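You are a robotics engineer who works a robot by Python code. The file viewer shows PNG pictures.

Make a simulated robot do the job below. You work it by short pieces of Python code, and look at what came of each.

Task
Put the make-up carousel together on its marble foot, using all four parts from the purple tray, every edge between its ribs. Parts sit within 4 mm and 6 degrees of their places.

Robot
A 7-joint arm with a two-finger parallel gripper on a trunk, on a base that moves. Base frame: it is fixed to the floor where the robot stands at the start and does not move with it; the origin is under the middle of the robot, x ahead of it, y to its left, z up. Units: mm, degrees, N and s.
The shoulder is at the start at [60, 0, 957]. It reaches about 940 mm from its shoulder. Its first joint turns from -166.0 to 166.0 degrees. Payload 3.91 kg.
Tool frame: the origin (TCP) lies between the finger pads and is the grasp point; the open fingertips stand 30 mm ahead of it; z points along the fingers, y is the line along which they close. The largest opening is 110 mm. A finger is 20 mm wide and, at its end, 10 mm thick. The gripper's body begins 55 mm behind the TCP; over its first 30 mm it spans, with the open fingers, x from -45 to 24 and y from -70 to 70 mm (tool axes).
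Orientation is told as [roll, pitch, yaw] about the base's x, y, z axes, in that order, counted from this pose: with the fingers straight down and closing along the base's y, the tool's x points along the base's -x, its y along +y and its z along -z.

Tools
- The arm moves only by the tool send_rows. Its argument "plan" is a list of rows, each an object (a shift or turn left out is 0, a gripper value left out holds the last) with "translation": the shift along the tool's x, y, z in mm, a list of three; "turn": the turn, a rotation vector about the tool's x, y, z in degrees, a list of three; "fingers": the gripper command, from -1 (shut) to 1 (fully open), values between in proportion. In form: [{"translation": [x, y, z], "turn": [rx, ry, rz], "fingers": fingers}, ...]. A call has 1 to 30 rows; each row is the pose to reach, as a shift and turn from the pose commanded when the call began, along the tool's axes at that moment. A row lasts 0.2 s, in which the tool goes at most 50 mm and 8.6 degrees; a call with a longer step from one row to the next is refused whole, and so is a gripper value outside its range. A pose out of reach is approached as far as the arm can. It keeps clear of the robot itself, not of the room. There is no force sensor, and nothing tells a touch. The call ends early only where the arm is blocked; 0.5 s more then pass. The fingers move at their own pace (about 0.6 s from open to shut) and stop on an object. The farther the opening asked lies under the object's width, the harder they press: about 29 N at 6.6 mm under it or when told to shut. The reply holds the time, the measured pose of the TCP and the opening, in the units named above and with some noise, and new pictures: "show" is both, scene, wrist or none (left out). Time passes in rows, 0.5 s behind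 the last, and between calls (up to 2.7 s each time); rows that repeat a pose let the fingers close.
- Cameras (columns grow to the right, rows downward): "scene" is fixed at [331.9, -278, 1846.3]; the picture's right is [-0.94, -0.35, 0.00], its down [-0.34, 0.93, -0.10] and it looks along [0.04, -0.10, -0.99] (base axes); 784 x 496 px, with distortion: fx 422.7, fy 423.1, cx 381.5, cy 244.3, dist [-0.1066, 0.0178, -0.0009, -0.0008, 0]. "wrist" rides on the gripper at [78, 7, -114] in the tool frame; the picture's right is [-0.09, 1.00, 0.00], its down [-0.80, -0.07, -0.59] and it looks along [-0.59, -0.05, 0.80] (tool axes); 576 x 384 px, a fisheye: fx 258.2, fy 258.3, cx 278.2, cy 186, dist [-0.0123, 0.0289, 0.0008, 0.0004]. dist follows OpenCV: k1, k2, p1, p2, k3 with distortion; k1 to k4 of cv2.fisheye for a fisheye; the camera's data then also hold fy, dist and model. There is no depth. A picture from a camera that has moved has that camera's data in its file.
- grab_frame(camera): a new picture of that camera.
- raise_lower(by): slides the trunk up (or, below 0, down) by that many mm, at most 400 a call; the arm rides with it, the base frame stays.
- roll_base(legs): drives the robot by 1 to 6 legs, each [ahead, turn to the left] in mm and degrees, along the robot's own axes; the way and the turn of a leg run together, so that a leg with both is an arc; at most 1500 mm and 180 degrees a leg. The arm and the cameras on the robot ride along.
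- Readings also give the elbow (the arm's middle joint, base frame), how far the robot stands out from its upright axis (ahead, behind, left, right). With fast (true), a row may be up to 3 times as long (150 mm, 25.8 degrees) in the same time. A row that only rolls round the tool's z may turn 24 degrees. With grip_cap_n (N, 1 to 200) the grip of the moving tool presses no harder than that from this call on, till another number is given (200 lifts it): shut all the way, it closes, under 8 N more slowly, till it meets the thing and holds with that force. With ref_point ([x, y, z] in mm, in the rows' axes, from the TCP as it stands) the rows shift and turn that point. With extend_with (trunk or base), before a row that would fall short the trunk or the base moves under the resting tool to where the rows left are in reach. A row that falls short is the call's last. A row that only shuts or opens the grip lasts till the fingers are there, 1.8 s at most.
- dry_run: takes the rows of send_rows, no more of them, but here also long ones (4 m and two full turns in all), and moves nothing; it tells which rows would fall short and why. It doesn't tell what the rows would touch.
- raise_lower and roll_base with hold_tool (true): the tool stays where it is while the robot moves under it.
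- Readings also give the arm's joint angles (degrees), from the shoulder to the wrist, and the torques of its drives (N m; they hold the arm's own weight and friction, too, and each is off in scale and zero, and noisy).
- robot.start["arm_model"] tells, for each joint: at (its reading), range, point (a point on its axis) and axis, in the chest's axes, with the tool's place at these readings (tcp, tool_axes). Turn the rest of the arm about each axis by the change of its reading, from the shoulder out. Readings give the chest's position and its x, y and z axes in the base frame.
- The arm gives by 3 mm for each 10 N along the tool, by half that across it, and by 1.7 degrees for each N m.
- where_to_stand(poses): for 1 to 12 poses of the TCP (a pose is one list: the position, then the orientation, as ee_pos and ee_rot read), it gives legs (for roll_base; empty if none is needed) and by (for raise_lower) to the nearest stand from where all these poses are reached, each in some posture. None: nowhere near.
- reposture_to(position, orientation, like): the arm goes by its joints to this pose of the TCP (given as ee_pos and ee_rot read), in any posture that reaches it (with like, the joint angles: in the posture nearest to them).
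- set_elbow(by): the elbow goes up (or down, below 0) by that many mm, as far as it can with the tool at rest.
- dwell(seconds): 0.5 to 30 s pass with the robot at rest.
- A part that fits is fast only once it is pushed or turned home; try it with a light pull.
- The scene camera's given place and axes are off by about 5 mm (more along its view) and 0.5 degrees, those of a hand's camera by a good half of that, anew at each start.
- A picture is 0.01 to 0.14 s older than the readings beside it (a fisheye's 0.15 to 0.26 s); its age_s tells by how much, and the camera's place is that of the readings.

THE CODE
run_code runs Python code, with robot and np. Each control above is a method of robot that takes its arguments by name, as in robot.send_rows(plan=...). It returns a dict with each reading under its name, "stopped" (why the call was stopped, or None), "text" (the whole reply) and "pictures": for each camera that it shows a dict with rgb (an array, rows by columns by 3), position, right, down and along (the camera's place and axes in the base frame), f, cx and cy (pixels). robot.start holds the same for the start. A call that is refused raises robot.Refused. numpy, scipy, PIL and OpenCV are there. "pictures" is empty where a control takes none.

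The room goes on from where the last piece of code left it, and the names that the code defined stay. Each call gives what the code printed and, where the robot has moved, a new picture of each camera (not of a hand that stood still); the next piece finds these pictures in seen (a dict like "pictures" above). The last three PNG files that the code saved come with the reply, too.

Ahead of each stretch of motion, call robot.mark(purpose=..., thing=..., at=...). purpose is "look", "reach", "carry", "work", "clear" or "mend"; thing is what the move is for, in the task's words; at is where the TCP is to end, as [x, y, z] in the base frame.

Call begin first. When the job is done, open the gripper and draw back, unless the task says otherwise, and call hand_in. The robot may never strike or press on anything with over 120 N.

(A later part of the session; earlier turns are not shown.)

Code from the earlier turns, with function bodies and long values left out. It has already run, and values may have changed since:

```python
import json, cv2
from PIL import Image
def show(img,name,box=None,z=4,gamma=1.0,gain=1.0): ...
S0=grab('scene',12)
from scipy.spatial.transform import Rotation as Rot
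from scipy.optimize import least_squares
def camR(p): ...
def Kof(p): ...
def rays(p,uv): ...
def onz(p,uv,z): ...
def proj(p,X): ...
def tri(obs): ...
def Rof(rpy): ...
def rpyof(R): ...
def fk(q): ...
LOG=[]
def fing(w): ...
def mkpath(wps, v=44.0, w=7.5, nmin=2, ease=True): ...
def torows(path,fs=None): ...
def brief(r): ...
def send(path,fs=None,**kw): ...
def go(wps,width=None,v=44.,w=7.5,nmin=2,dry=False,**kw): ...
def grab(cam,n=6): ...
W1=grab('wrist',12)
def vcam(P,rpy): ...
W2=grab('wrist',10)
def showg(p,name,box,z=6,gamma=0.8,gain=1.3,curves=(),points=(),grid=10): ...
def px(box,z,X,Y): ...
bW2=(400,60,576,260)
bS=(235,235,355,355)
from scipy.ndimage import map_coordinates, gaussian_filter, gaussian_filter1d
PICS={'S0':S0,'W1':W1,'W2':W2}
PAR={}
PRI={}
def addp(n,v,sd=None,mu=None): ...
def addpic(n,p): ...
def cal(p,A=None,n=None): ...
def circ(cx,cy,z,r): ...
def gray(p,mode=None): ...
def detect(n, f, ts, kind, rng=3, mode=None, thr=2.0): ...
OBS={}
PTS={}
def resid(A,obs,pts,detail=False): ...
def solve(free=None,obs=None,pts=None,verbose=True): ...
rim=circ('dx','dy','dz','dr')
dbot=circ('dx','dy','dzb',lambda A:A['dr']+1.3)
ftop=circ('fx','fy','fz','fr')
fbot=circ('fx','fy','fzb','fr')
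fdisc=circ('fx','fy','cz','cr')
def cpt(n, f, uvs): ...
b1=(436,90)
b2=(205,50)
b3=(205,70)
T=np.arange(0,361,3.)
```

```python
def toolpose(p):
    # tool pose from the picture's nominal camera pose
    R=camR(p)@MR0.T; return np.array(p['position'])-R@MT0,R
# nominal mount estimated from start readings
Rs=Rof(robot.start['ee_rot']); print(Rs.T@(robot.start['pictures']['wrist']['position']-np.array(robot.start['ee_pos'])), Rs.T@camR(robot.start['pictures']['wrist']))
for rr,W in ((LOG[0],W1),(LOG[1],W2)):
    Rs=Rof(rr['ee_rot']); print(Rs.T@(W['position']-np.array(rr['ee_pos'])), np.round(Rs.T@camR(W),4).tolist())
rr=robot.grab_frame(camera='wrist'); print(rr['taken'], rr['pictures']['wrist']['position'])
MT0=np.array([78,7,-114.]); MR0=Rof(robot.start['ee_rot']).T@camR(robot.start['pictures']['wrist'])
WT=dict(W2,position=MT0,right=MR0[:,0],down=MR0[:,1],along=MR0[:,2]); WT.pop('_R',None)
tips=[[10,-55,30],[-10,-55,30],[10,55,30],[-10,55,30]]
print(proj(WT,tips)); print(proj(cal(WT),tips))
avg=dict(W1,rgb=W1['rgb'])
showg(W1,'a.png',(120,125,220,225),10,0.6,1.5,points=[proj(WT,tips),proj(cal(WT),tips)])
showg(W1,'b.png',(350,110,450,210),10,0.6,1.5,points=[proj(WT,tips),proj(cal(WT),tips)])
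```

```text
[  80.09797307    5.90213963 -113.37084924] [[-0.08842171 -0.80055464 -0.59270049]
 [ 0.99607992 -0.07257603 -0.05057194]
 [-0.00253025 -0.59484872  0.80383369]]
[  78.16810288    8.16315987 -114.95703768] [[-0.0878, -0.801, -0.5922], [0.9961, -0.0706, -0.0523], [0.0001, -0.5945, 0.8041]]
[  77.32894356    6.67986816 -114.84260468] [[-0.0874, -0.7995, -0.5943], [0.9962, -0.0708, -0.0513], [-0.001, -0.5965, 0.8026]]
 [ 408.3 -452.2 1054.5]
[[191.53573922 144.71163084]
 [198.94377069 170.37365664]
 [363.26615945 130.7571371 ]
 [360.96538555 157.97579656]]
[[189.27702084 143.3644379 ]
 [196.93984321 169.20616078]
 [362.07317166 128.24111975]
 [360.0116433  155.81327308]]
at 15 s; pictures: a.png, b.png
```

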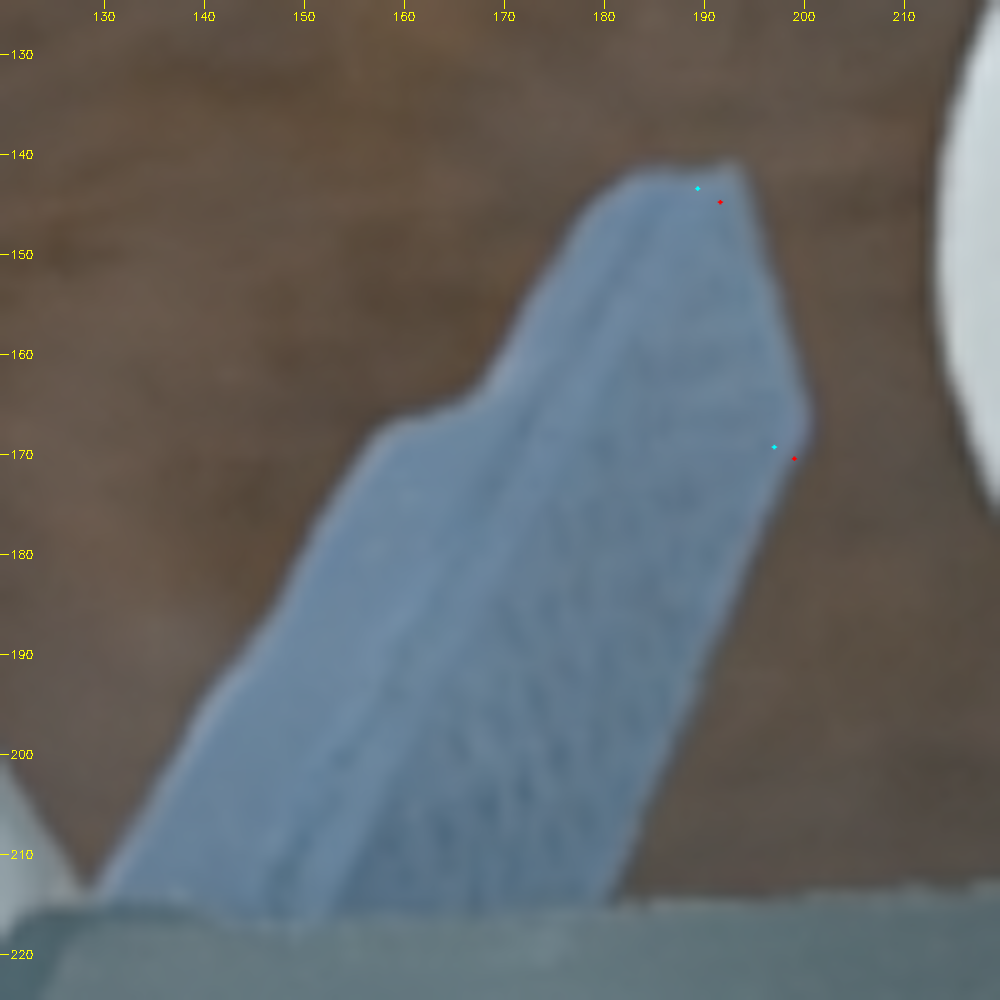

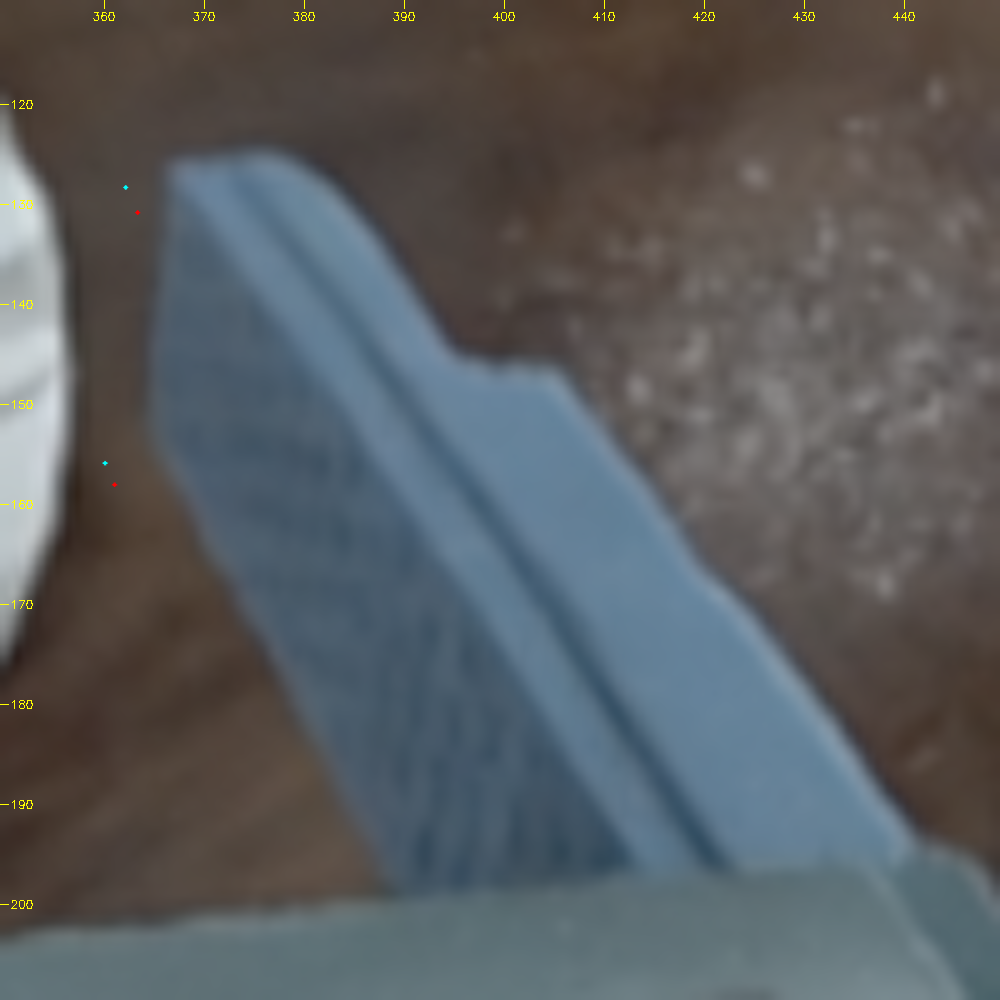

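```python
Ms=[Rof(a['ee_rot']).T@camR(b) for a,b in ((robot.start,robot.start['pictures']['wrist']),(LOG[0],W1),(LOG[1],W2))]
MR0=Rot.from_matrix(Ms).mean().as_matrix(); print(MR0)
WT=dict(W1,position=MT0,right=MR0[:,0],down=MR0[:,1],along=MR0[:,2]); WT.pop('_R',None); PICS['T']=WT
addp('tz',30,0.7); addp('tw',10,0.5); addp('ty',55,0.4)
for nm,sx,sy,uv in (('a',1,-1,(193.7,140.8)),('b',-1,-1,(200.8,166.5)),('c',1,1,(366.3,125.5)),('d',-1,1,(364.3,152.3))):
    PTS['tip'+nm]=('T',(lambda sx,sy:lambda A:np.array([sx*A['tw'],sy*A['ty'],A['tz']]))(sx,sy),np.array(uv),0.6)
def line(a,b):
    def f(A,t):
        a_=np.array(a(A) if callable(a) else a,float);b_=np.array(b(A) if callable(b) else b,float)
        return a_+np.asarray(t)[:,None]*(b_-a_)
    return f
solve(verbose=False)
fe=lambda sx,sy:line(lambda A:[sx*A['tw'],sy*A['ty'],25],lambda A:[sx*A['tw'],sy*A['ty'],-15])
def ang(n,f): # azimuth of camera seen from circle centre
    c=f(PAR,np.array([0.,180.])).mean(0); d=cal(n)['position']-c; return np.degrees(np.arctan2(d[1],d[0]))
for it in range(2):
    OBS['feL']=('T',fe(-1,-1),detect('T',fe(-1,-1),np.linspace(0,.85,12),'e',2,mode=(-1,0,1)),0.5)
    OBS['feR']=('T',fe(-1,1),detect('T',fe(-1,1),np.linspace(0,.85,12),'e',2,mode=(-1,0,1)),0.5)
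    a=ang('W1',ftop)
    OBS['ftW1']=('W1',ftop,detect('W1',ftop,np.r_[a+np.arange(75,150,5),a-np.arange(75,150,5)],'e',2),0.4)
    OBS['fbW1']=('W1',fbot,detect('W1',fbot,a+np.arange(-40,41,5),'e',2),0.4)
    OBS['fdW1']=('W1',fdisc,detect('W1',fdisc,np.arange(0,360,10),'e',2),0.4)
    a=ang('S0',ftop)
    OBS['ftS']=('S0',ftop,detect('S0',ftop,a+np.arange(100,261,8),'e',2),0.3)
    OBS['fbS']=('S0',fbot,detect('S0',fbot,a+np.arange(-60,61,8),'e',2),0.3)
    OBS['fdS']=('S0',fdisc,detect('S0',fdisc,np.arange(0,360,15),'e',2),0.3)
    OBS['rimS']=('S0',rim,detect('S0',rim,np.arange(0,360,8),'r',1.5),0.4)
    ts=np.arange(0,360,5.);u=proj(cal('W2'),rim(PAR,ts)); ts=ts[~((u[:,0]>362)&(u[:,1]>120))]
    OBS['rimW2']=('W2',rim,detect('W2',rim,ts,'r',1.5),0.4)
    OBS['rimW1']=('W1',rim,detect('W1',rim,np.arange(0,360,8),'r',1.5),0.5)
    solve(verbose=it==1)
```

```text
[[-0.08790055 -0.80033837 -0.59306997]
 [ 0.9961286  -0.07130547 -0.0514134 ]
 [-0.00114101 -0.59529322  0.80350773]]
{'wt0': '-1.52~0.40', 'wr0': '-0.21~0.17', 'wt1': '2.10~0.64', 'wr1': '-0.07~0.13', 'wt2': '1.78~1.21', 'wr2': '0.55~0.09', 'st0': '-0.98~3.37', 'sr0': '0.40~0.19', 'st1': '-1.76~3.41', 'sr1': '0.08~0.18', 'st2': '-1.52~3.07', 'sr2': '-0.04~0.13', 'dx': '523.97~1.06', 'dy': '-401.74~0.63', 'dz': '817.77~1.65', 'dr': '79.68~0.33', 'dzb': '780.39~1.82', 'fx': '337.86~0.80', 'fy': '-683.52~0.59', 'fz': '792.53~1.65', 'fr': '71.73~0.33', 'fzb': '781.15~2.22', 'cz': '794.71~1.62', 'cr': '31.03~0.17', 'tz': '30.09~0.68', 'tw': '9.80~0.18', 'ty': '54.97~0.36'}
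{'rimW1': (45, np.float64(0.16), np.float64(0.28)), 'rimW2': (61, np.float64(-0.01), np.float64(0.3)), 'rimS': (45, np.float64(-0.06), np.float64(0.21)), 'dbW1': (3, np.float64(-0.01), np.float64(0.14)), 'ftW1': (30, np.float64(-0.03), np.float64(0.14)), 'fbW1': (17, np.float64(0.15), np.float64(0.67)), 'fdW1': (31, np.float64(0.1), np.float64(0.57)), 'ftW2': (3, np.float64(0.78), np.float64(0.98)), 'ftS': (21, np.float64(-0.02), np.float64(0.18)), 'fbS': (16, np.float64(0.08), np.float64(0.27)), 'feL': (12, np.float64(-0.02), np.float64(0.12)), 'feR': (12, np.float64(-0.01), np.float64(0.16)), 'fdS': (22, np.float64(-0.3), np.float64(0.45)), 'tipa': [-0.5, 0.0], 'tipb': [-0.1, -0.1], 'tipc': [-0.1, -0.0], 'tipd': [-0.2, 0.2]}
at 15 s; pictures: none, as the robot has not moved
```

```python
def rect(p,z,cx,cy,half=100,s=5,yaw=0,fn=None):
    # top-down resampling of picture p at height z; image right = direction yaw, up = yaw+90
    n=int(2*half*s); a=(np.arange(n)-n/2+0.5)/s; U,V=np.meshgrid(a,-a); c,si=np.cos(np.radians(yaw)),np.sin(np.radians(yaw))
    X=np.c_[cx+U.ravel()*c-V.ravel()*si,cy+U.ravel()*si+V.ravel()*c,np.full(n*n,z)]
    uv=proj(p,X).astype(np.float32).reshape(n,n,2)
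    return cv2.remap(np.asarray(p['rgb'],np.float32),uv[...,0],uv[...,1],cv2.INTER_CUBIC)
c2=cal('W2');c1=cal('W1')
for z in (785,790,795,800):
    q=onz(c2,[(300,191.5),(320,190.5),(340,186),(243,160)],z); print(z,np.round(np.hypot(q[:,0]-PAR['dx'],q[:,1]-PAR['dy']),1))
showg(W1,'a.png',(456,165,556,260),12,1.2,1.5)
showg(W2,'b.png',(230,65,380,200),9,1.3,1.4)
```

```text
785 [89.8 91.4 95.1 85.3]
790 [86.  87.4 91.2 83.3]
795 [82.1 83.4 87.2 81.2]
800 [78.3 79.4 83.2 79.3]
at 15 s; pictures: a.png, b.png
```

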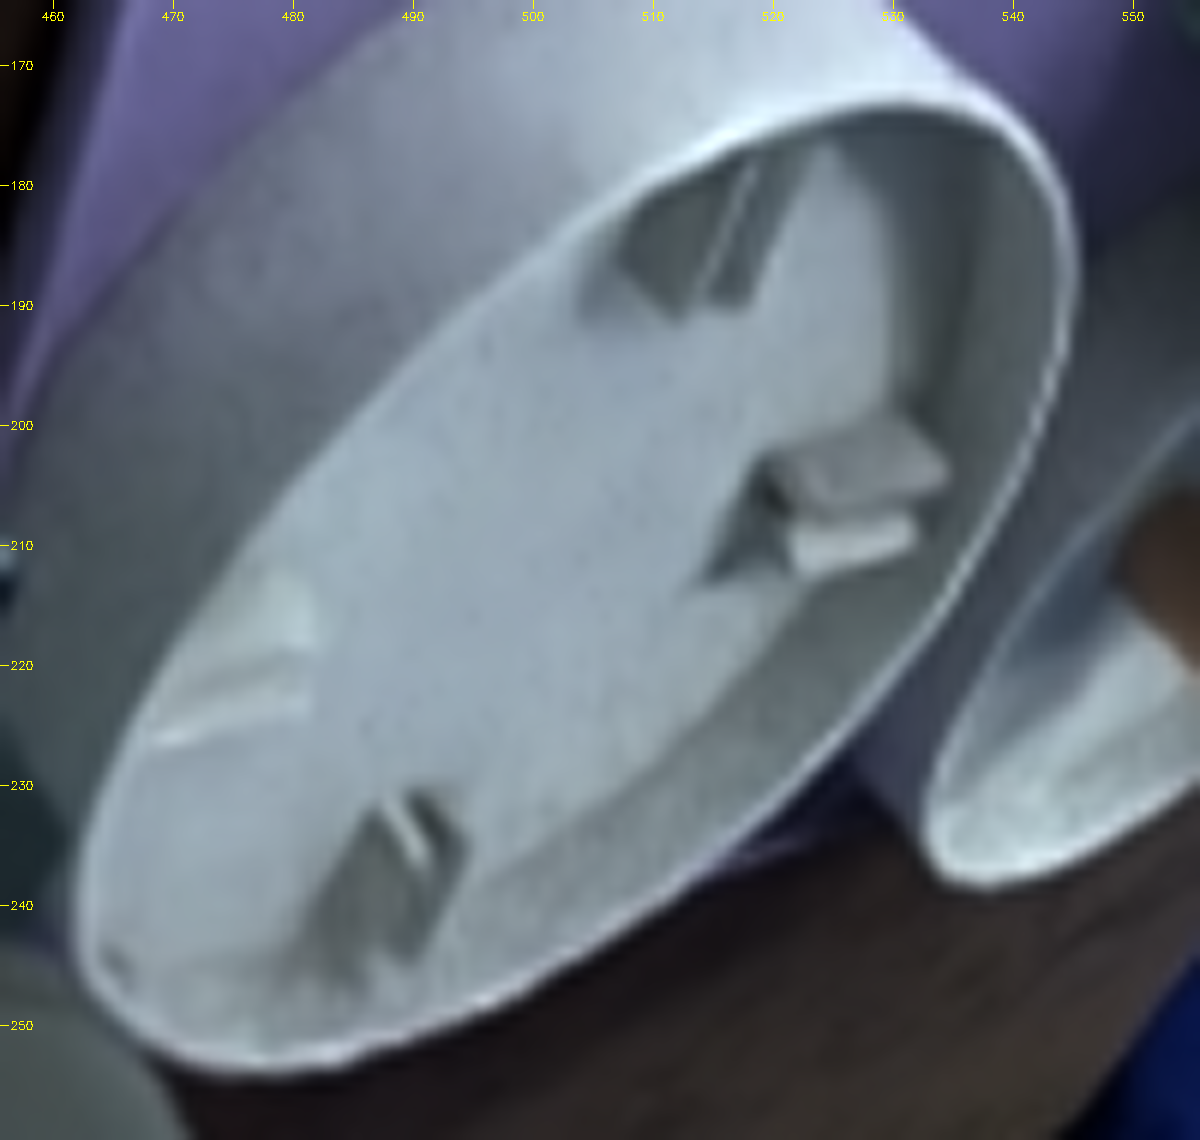

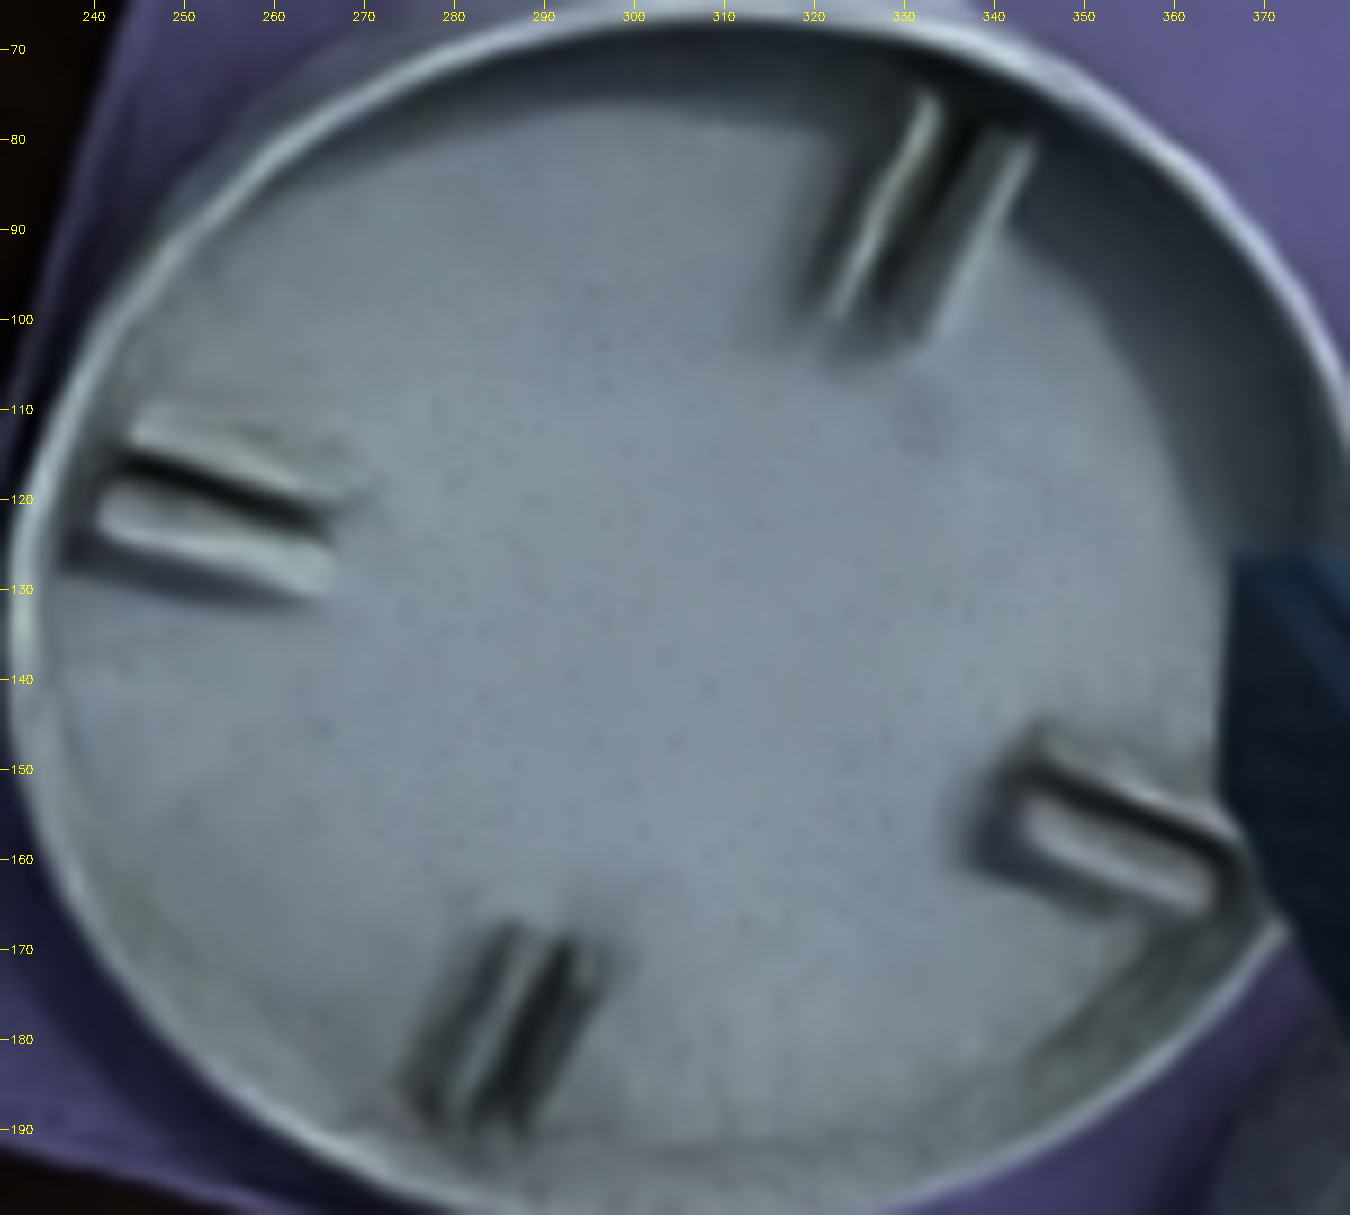

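```python
for k,v in dict(dth=-6,rg=5.5,r1=46,r2=72,rz=815).items(): addp(k,v)
def ribpt(k,side,end,pre='d',dz=None):
    def f(A):
        a=np.radians(A[pre+'th']+90*k); e=np.array([np.cos(a),np.sin(a)]); n=np.array([-e[1],e[0]])
        return np.r_[np.array([A[pre+'x'],A[pre+'y']])+e*A[end]+n*side*A['rg'],A['rz']+A[pre+'z']-A['dz']]
    return f
RP=[('W2',2,1,'r2',(333.2,75.3)),('W2',2,1,'r1',(322.3,99.5)),('W2',2,-1,'r2',(344,80.5)),('W2',2,-1,'r1',(333.3,102)),
('W1',2,1,'r1',(512.8,191.3)),('W1',2,-1,'r1',(518,190)),('W1',1,1,'r1',(525,207)),('W1',1,1,'r2',(534.5,204.5)),('W1',1,-1,'r1',(522,212.5)),('W1',1,-1,'r2',(532,209.5)),
('W2',1,-1,'r1',(343.3,158)),('W2',1,-1,'r2',(363,165.8)),('W2',3,1,'r2',(240.5,123)),('W2',3,1,'r1',(266,130.5)),('W2',3,-1,'r2',(244,113.5)),('W2',3,-1,'r1',(266.5,120)),('W1',3,1,'r1',(481.5,223.5)),('W1',3,1,'r2',(468.5,226.5))]
for i,(n,k,sd,e,uv) in enumerate(RP): PTS[f'rib{i}']=(n,ribpt(k,sd,e),np.array(uv),1.0)
solve(free=['dth','rg','r1','r2','rz'],obs=[],pts=[f'rib{i}' for i in range(len(RP))])
def ribcurves(p,pre='d'): return [proj(p,[ribpt(k,s,'r1',pre)(PAR),ribpt(k,s,'r2',pre)(PAR)]) for k in range(4) for s in (1,-1)]
showg(W1,'a.png',(456,165,556,260),10,1.2,1.5,curves=ribcurves(cal('W1')))
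showg(W2,'b.png',(230,65,380,200),7,1.3,1.4,curves=ribcurves(cal('W2')))
showg(S0,'c.png',(285,175,365,260),10,1.3,1.4,curves=ribcurves(cal('S0')))
```

```text
{'dth': '-11.39~0.31', 'rg': '5.79~0.32', 'r1': '46.22~0.50', 'r2': '71.96~0.47', 'rz': '813.02~0.52'}
{'rib0': [0.0, 0.2], 'rib1': [-0.0, -0.6], 'rib2': [-0.1, -0.3], 'rib3': [-0.5, 1.2], 'rib4': [0.0, 0.0], 'rib5': [0.1, 0.2], 'rib6': [-0.0, 0.2], 'rib7': [0.3, 0.0], 'rib8': [0.1, 0.2], 'rib9': [-0.0, 0.4], 'rib10': [1.2, 0.1], 'rib11': [0.4, -0.5], 'rib12': [0.6, -0.2], 'rib13': [-0.9, -0.1], 'rib14': [0.4, -0.8], 'rib15': [2.4, 0.6], 'rib16': [-0.6, -0.1], 'rib17': [-0.9, 0.1]}
at 15 s; pictures: a.png, b.png, c.png
```

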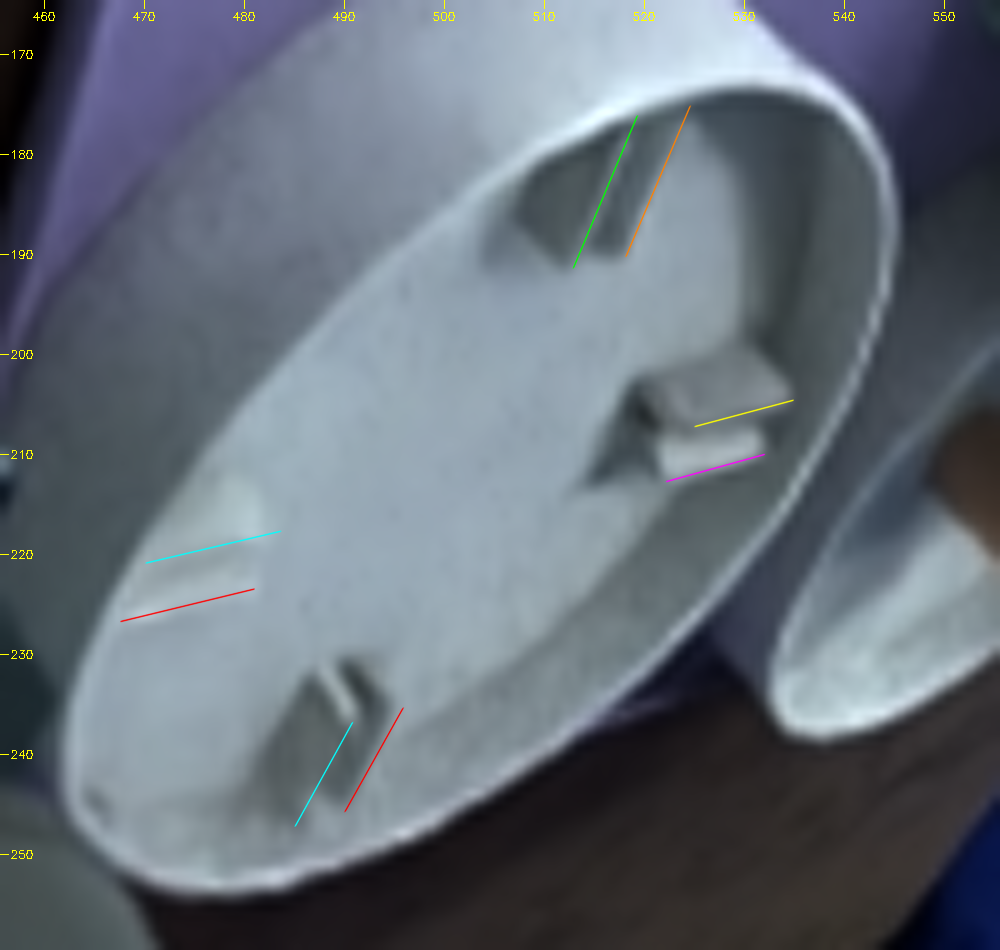

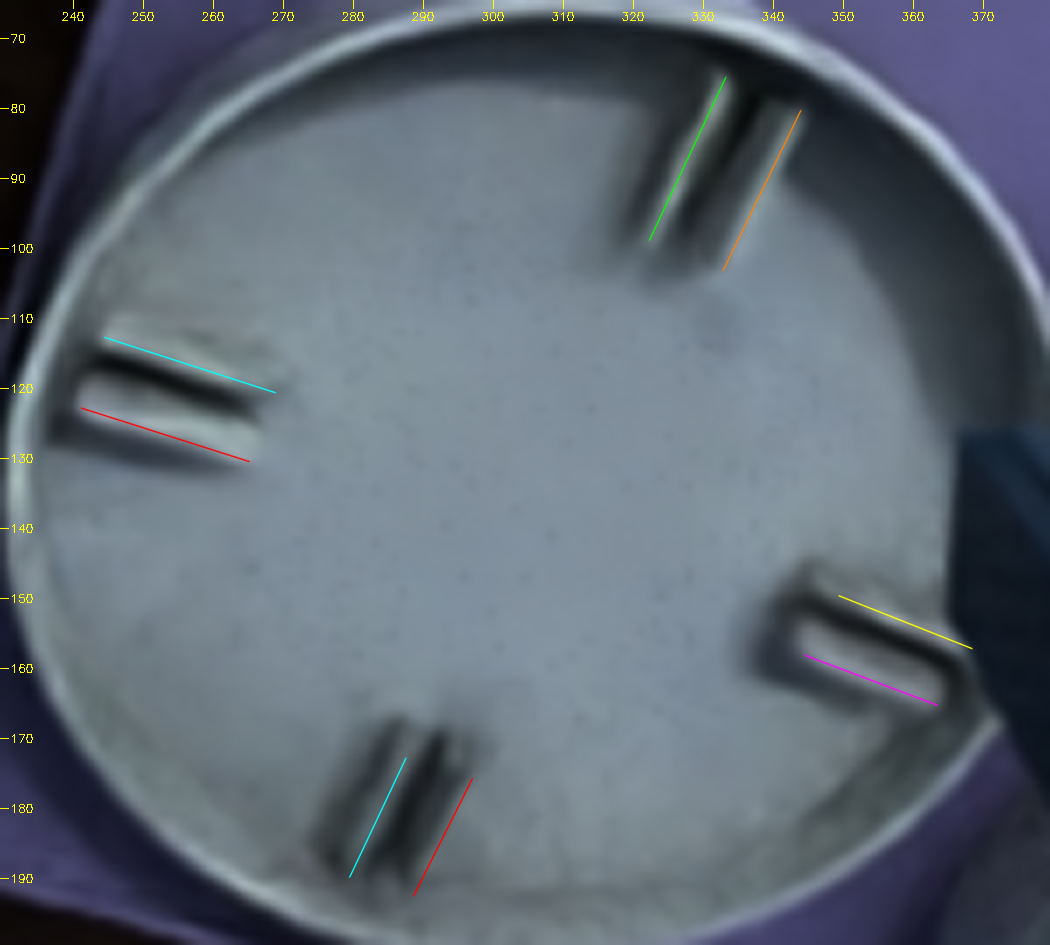

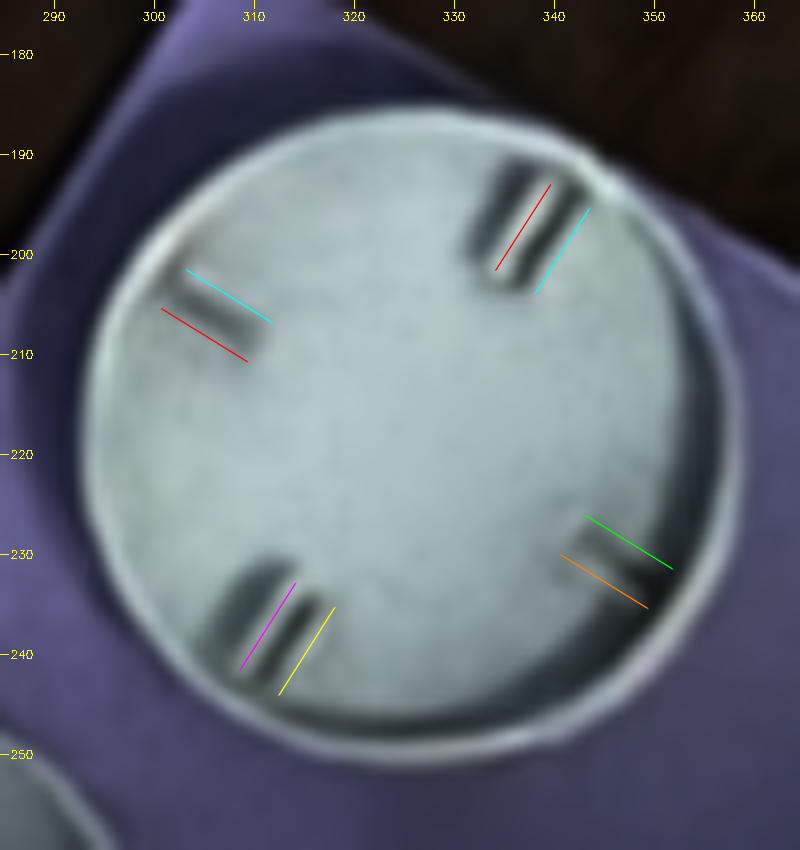

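```python
a=np.radians(PAR['dth']-90); G=np.array([PAR['dx'],PAR['dy']])+63.6*np.array([np.cos(a),np.sin(a)]); print(G)
robot.mark(purpose='reach',thing='round dish on the purple tray',at=[G[0],G[1],833])
r=go([([G[0]-3,G[1]+2,885],[0,0,-8]),([G[0],G[1],858],[0,0,PAR['dth']])],width=62)
W3=grab('wrist',10); addpic('W3',W3)
print(toolpose(W3)[0],rpyof(toolpose(W3)[1]))
showg(W3,'a.png',(170,0,500,230),4,1.0,1.3,curves=[proj(cal('W3'),rim(PAR,T))]+ribcurves(cal('W3')))
```

```text
[ 511.41019161 -464.09217854]
t 16.6 pos [511.7, -467.0, 856.0] rot [0.3, 0.0, -11.2] w 62.3 stopped None
  q [21.5, 34.7, 39.8, 103.8, -27.3, 51.6, 14.0] tau [-0.55, -17.88, 2.82, -7.08, 0.03, 0.02, 0.1] chest z 956.7
  meas-cmd [ 0.3 -2.9 -2. ] [ 0.29 -0.06  0.19]
[ 510.03393841 -465.70069136  856.59411194] [  0.15361997   0.13799505 -11.22826239]
at 17 s; pictures: scene, wrist, a.png
```

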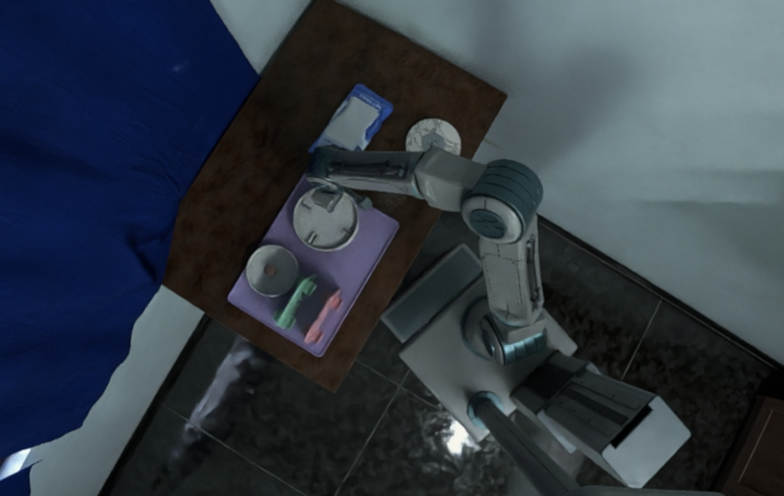

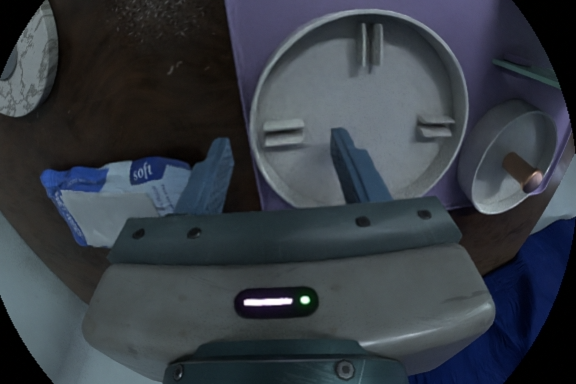

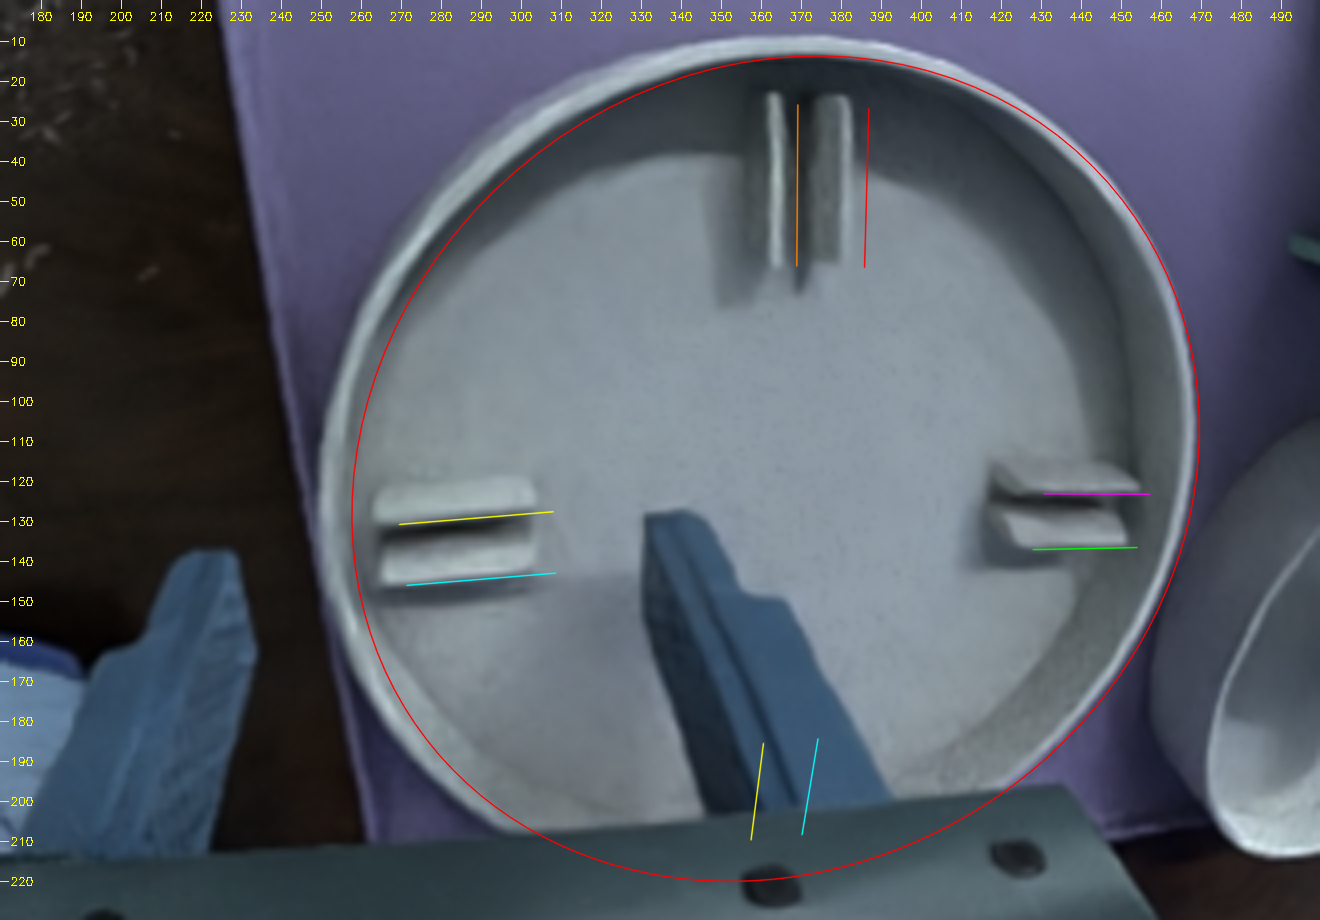

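```python
def fkb(r):
    p,R=fk(r['joint angles']); C=np.array(r['chest axes']).T; return np.array(r['chest position'])+C@p, C@R
for rr,W in zip(LOG,(W1,W2,W3)):
    P,R=W['cmd']; d=lambda Q,S:(np.round(Q-P,1).tolist(),np.round(np.degrees(Rot.from_matrix(S@R.T).as_rotvec()),2).tolist())
    print('ee',d(np.array(rr['ee_pos']),Rof(rr['ee_rot'])),'cam',d(*toolpose(W)),'fk',d(*fkb(rr)))
    print('   ',rr['chest position'],rr['chest axes'][0],rr['robot x, y, heading'])
print(seen['wrist']['position'],W3['position'])
```

```text
ee ([1.2, -1.1, -0.9], [-0.14, 0.24, 0.0]) cam ([1.2, -0.0, -0.0], [-0.19, 0.32, 0.0]) fk ([2.1, -0.1, 0.5], [-0.19, 0.25, 0.07])
    [-11.7, -269.0, 957.2] [0.883, -0.4694, -0.0001] [-11.1, -272.8, -28.1]
ee ([-0.5, 0.4, -0.6], [-0.15, 0.17, -0.5]) cam ([0.4, 0.3, 0.4], [-0.14, 0.08, -0.47]) fk ([0.1, -0.0, 0.2], [-0.16, 0.14, -0.44])
    [-11.7, -269.0, 956.9] [0.883, -0.4694, -0.0001] [-11.1, -272.8, -28.1]
ee ([0.3, -2.9, -2.0], [0.29, -0.06, 0.19]) cam ([-1.4, -1.6, -1.4], [0.18, 0.11, 0.16]) fk ([-0.0, -1.0, -1.5], [0.32, -0.0, 0.11])
    [-11.7, -269.0, 956.7] [0.883, -0.4694, -0.0001] [-11.1, -272.8, -28.1]
[ 435.1 -444.   970.8] [ 435.1 -444.   970.8]
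at 17 s; pictures: none, as the robot has not moved
```

```python
rr=robot.grab_frame(camera='wrist'); p=rr['pictures']['wrist']; print({k:v for k,v in p.items() if k!='rgb'}); print(W3['age_s'])
N=grab('wrist',8)
def shift(a,b,box):
    x0,y0,x1,y1=box; A=gray(a)[y0:y1,x0:x1].astype(np.float32);B=gray(b)[y0:y1,x0:x1].astype(np.float32)
    w=np.eye(2,3,dtype=np.float32); cc,w=cv2.findTransformECC(A,B,w,cv2.MOTION_TRANSLATION); return np.round(w[:,2],2),round(cc,4)
print(shift(W3,N,(240,0,480,120)),shift(W3,seen['wrist'],(240,0,480,120)))
```

```text
{'position': array([ 435.1, -444. ,  970.8]), 'right': array([0.2802, 0.9599, 0.0036]), 'down': array([ 0.7722, -0.2276,  0.5932]), 'along': array([ 0.5702, -0.1634, -0.8051]), 'f': 258.2, 'cx': 278.2, 'cy': 186.0, 'fy': 258.3, 'dist': array([-0.0123,  0.0289,  0.0008,  0.0004]), 'model': 'fisheye', 'age_s': 0.251}
0.251
(array([0., 0.], dtype=float32), 0.9999) (array([-0.01, -0.  ], dtype=float32), 0.9993)
at 17 s; pictures: none, as the robot has not moved
```

```python
r=robot.dwell(seconds=0.5); brief(r)
W4=grab('wrist',10); addpic('W4',W4)
print(shift(W3,W4,(240,0,480,120)))
P,R=W4['cmd']; d=lambda Q,S:(np.round(Q-P,1).tolist(),np.round(np.degrees(Rot.from_matrix(S@R.T).as_rotvec()),2).tolist())
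print('ee',d(np.array(r['ee_pos']),Rof(r['ee_rot'])),'cam',d(*toolpose(W4)),'fk',d(*fkb(r)))
showg(W4,'a.png',(170,0,500,230),4,1.0,1.3,curves=[proj(cal('W4'),rim(PAR,T))]+ribcurves(cal('W4')))
```

```text
t 17.1 pos [511.8, -466.9, 856.3] rot [0.3, 0.0, -11.2] w 62.3 stopped None
  q [21.5, 34.6, 39.8, 103.8, -27.3, 51.6, 14.0] tau [-0.37, -18.15, 3.02, -6.48, -0.04, -0.06, 0.1] chest z 956.7
(array([ 0.04, -0.29], dtype=float32), 0.9944)
ee ([0.4, -2.8, -1.7], [0.29, -0.06, 0.19]) cam ([-1.3, -1.5, -1.2], [0.17, 0.09, 0.19]) fk ([0.1, -1.2, -0.7], [0.24, -0.07, 0.11])
at 17 s; pictures: scene, wrist, a.png
```

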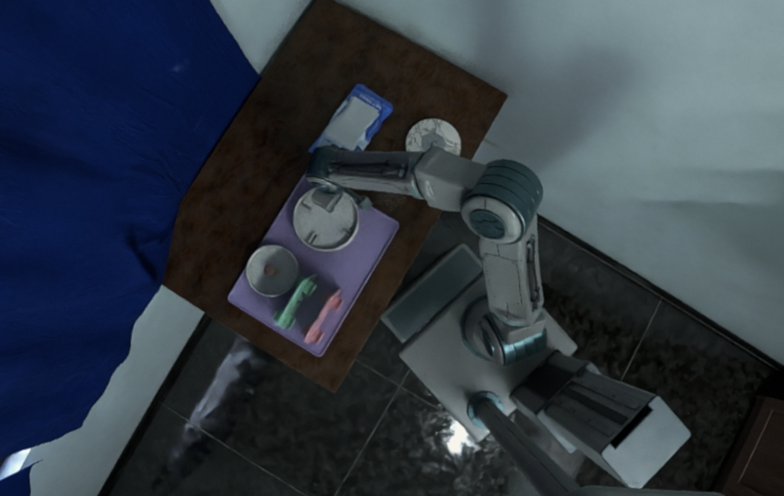

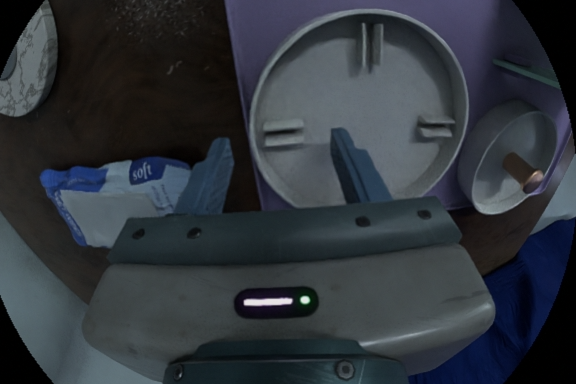

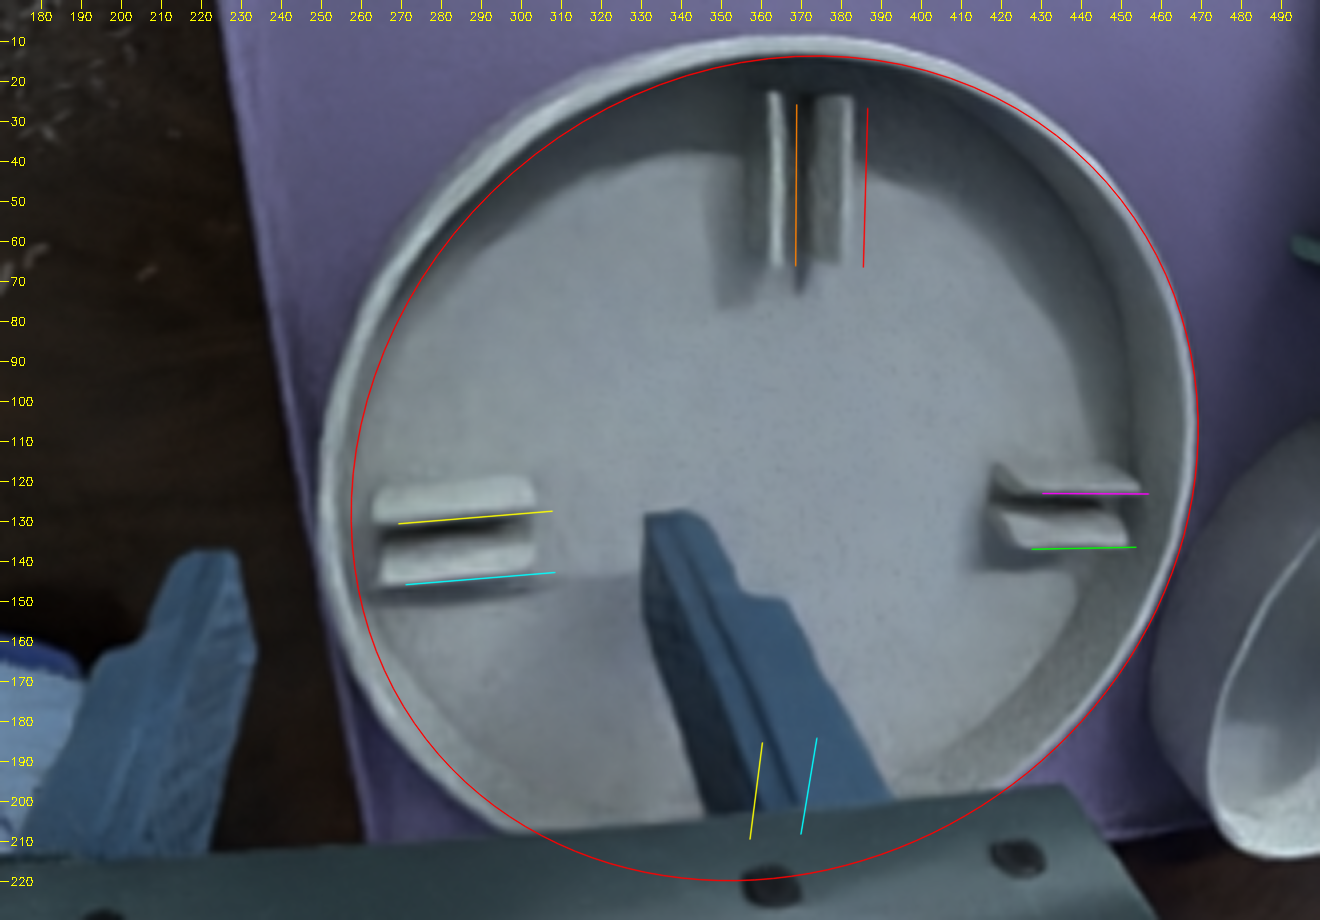

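```python
def loosen(n,t,rr):
    for i in range(3): PRI[f'{n}t{i}']=(0,t); PRI[f'{n}r{i}']=(0,rr)
for k in [k for k in PAR if k.startswith('W3')]: PAR.pop(k); PRI.pop(k)
loosen('W1',1.2,0.12);loosen('W2',1.2,0.15);loosen('W4',0.9,0.1)
b=(170,0)
OBS['rimW4']=cpt('W4',rim,[px(b,4,*q) for q in [(800,43),(1188,420),(1100,700),(333,520),(480,165),(450,780),(1090,175)]])
solve(verbose=False)
showg(W4,'a.png',(0,0,130,130),8,0.9,1.4,curves=[proj(cal('W4'),f(PAR,T)) for f in (ftop,fbot,fdisc)])
showg(W4,'b.png',(450,50,576,225),7,0.9,1.6)
showg(W4,'c.png',(250,10,470,160),6,1.0,1.4)
```

```text
at 17 s; pictures: a.png, b.png, c.png
```

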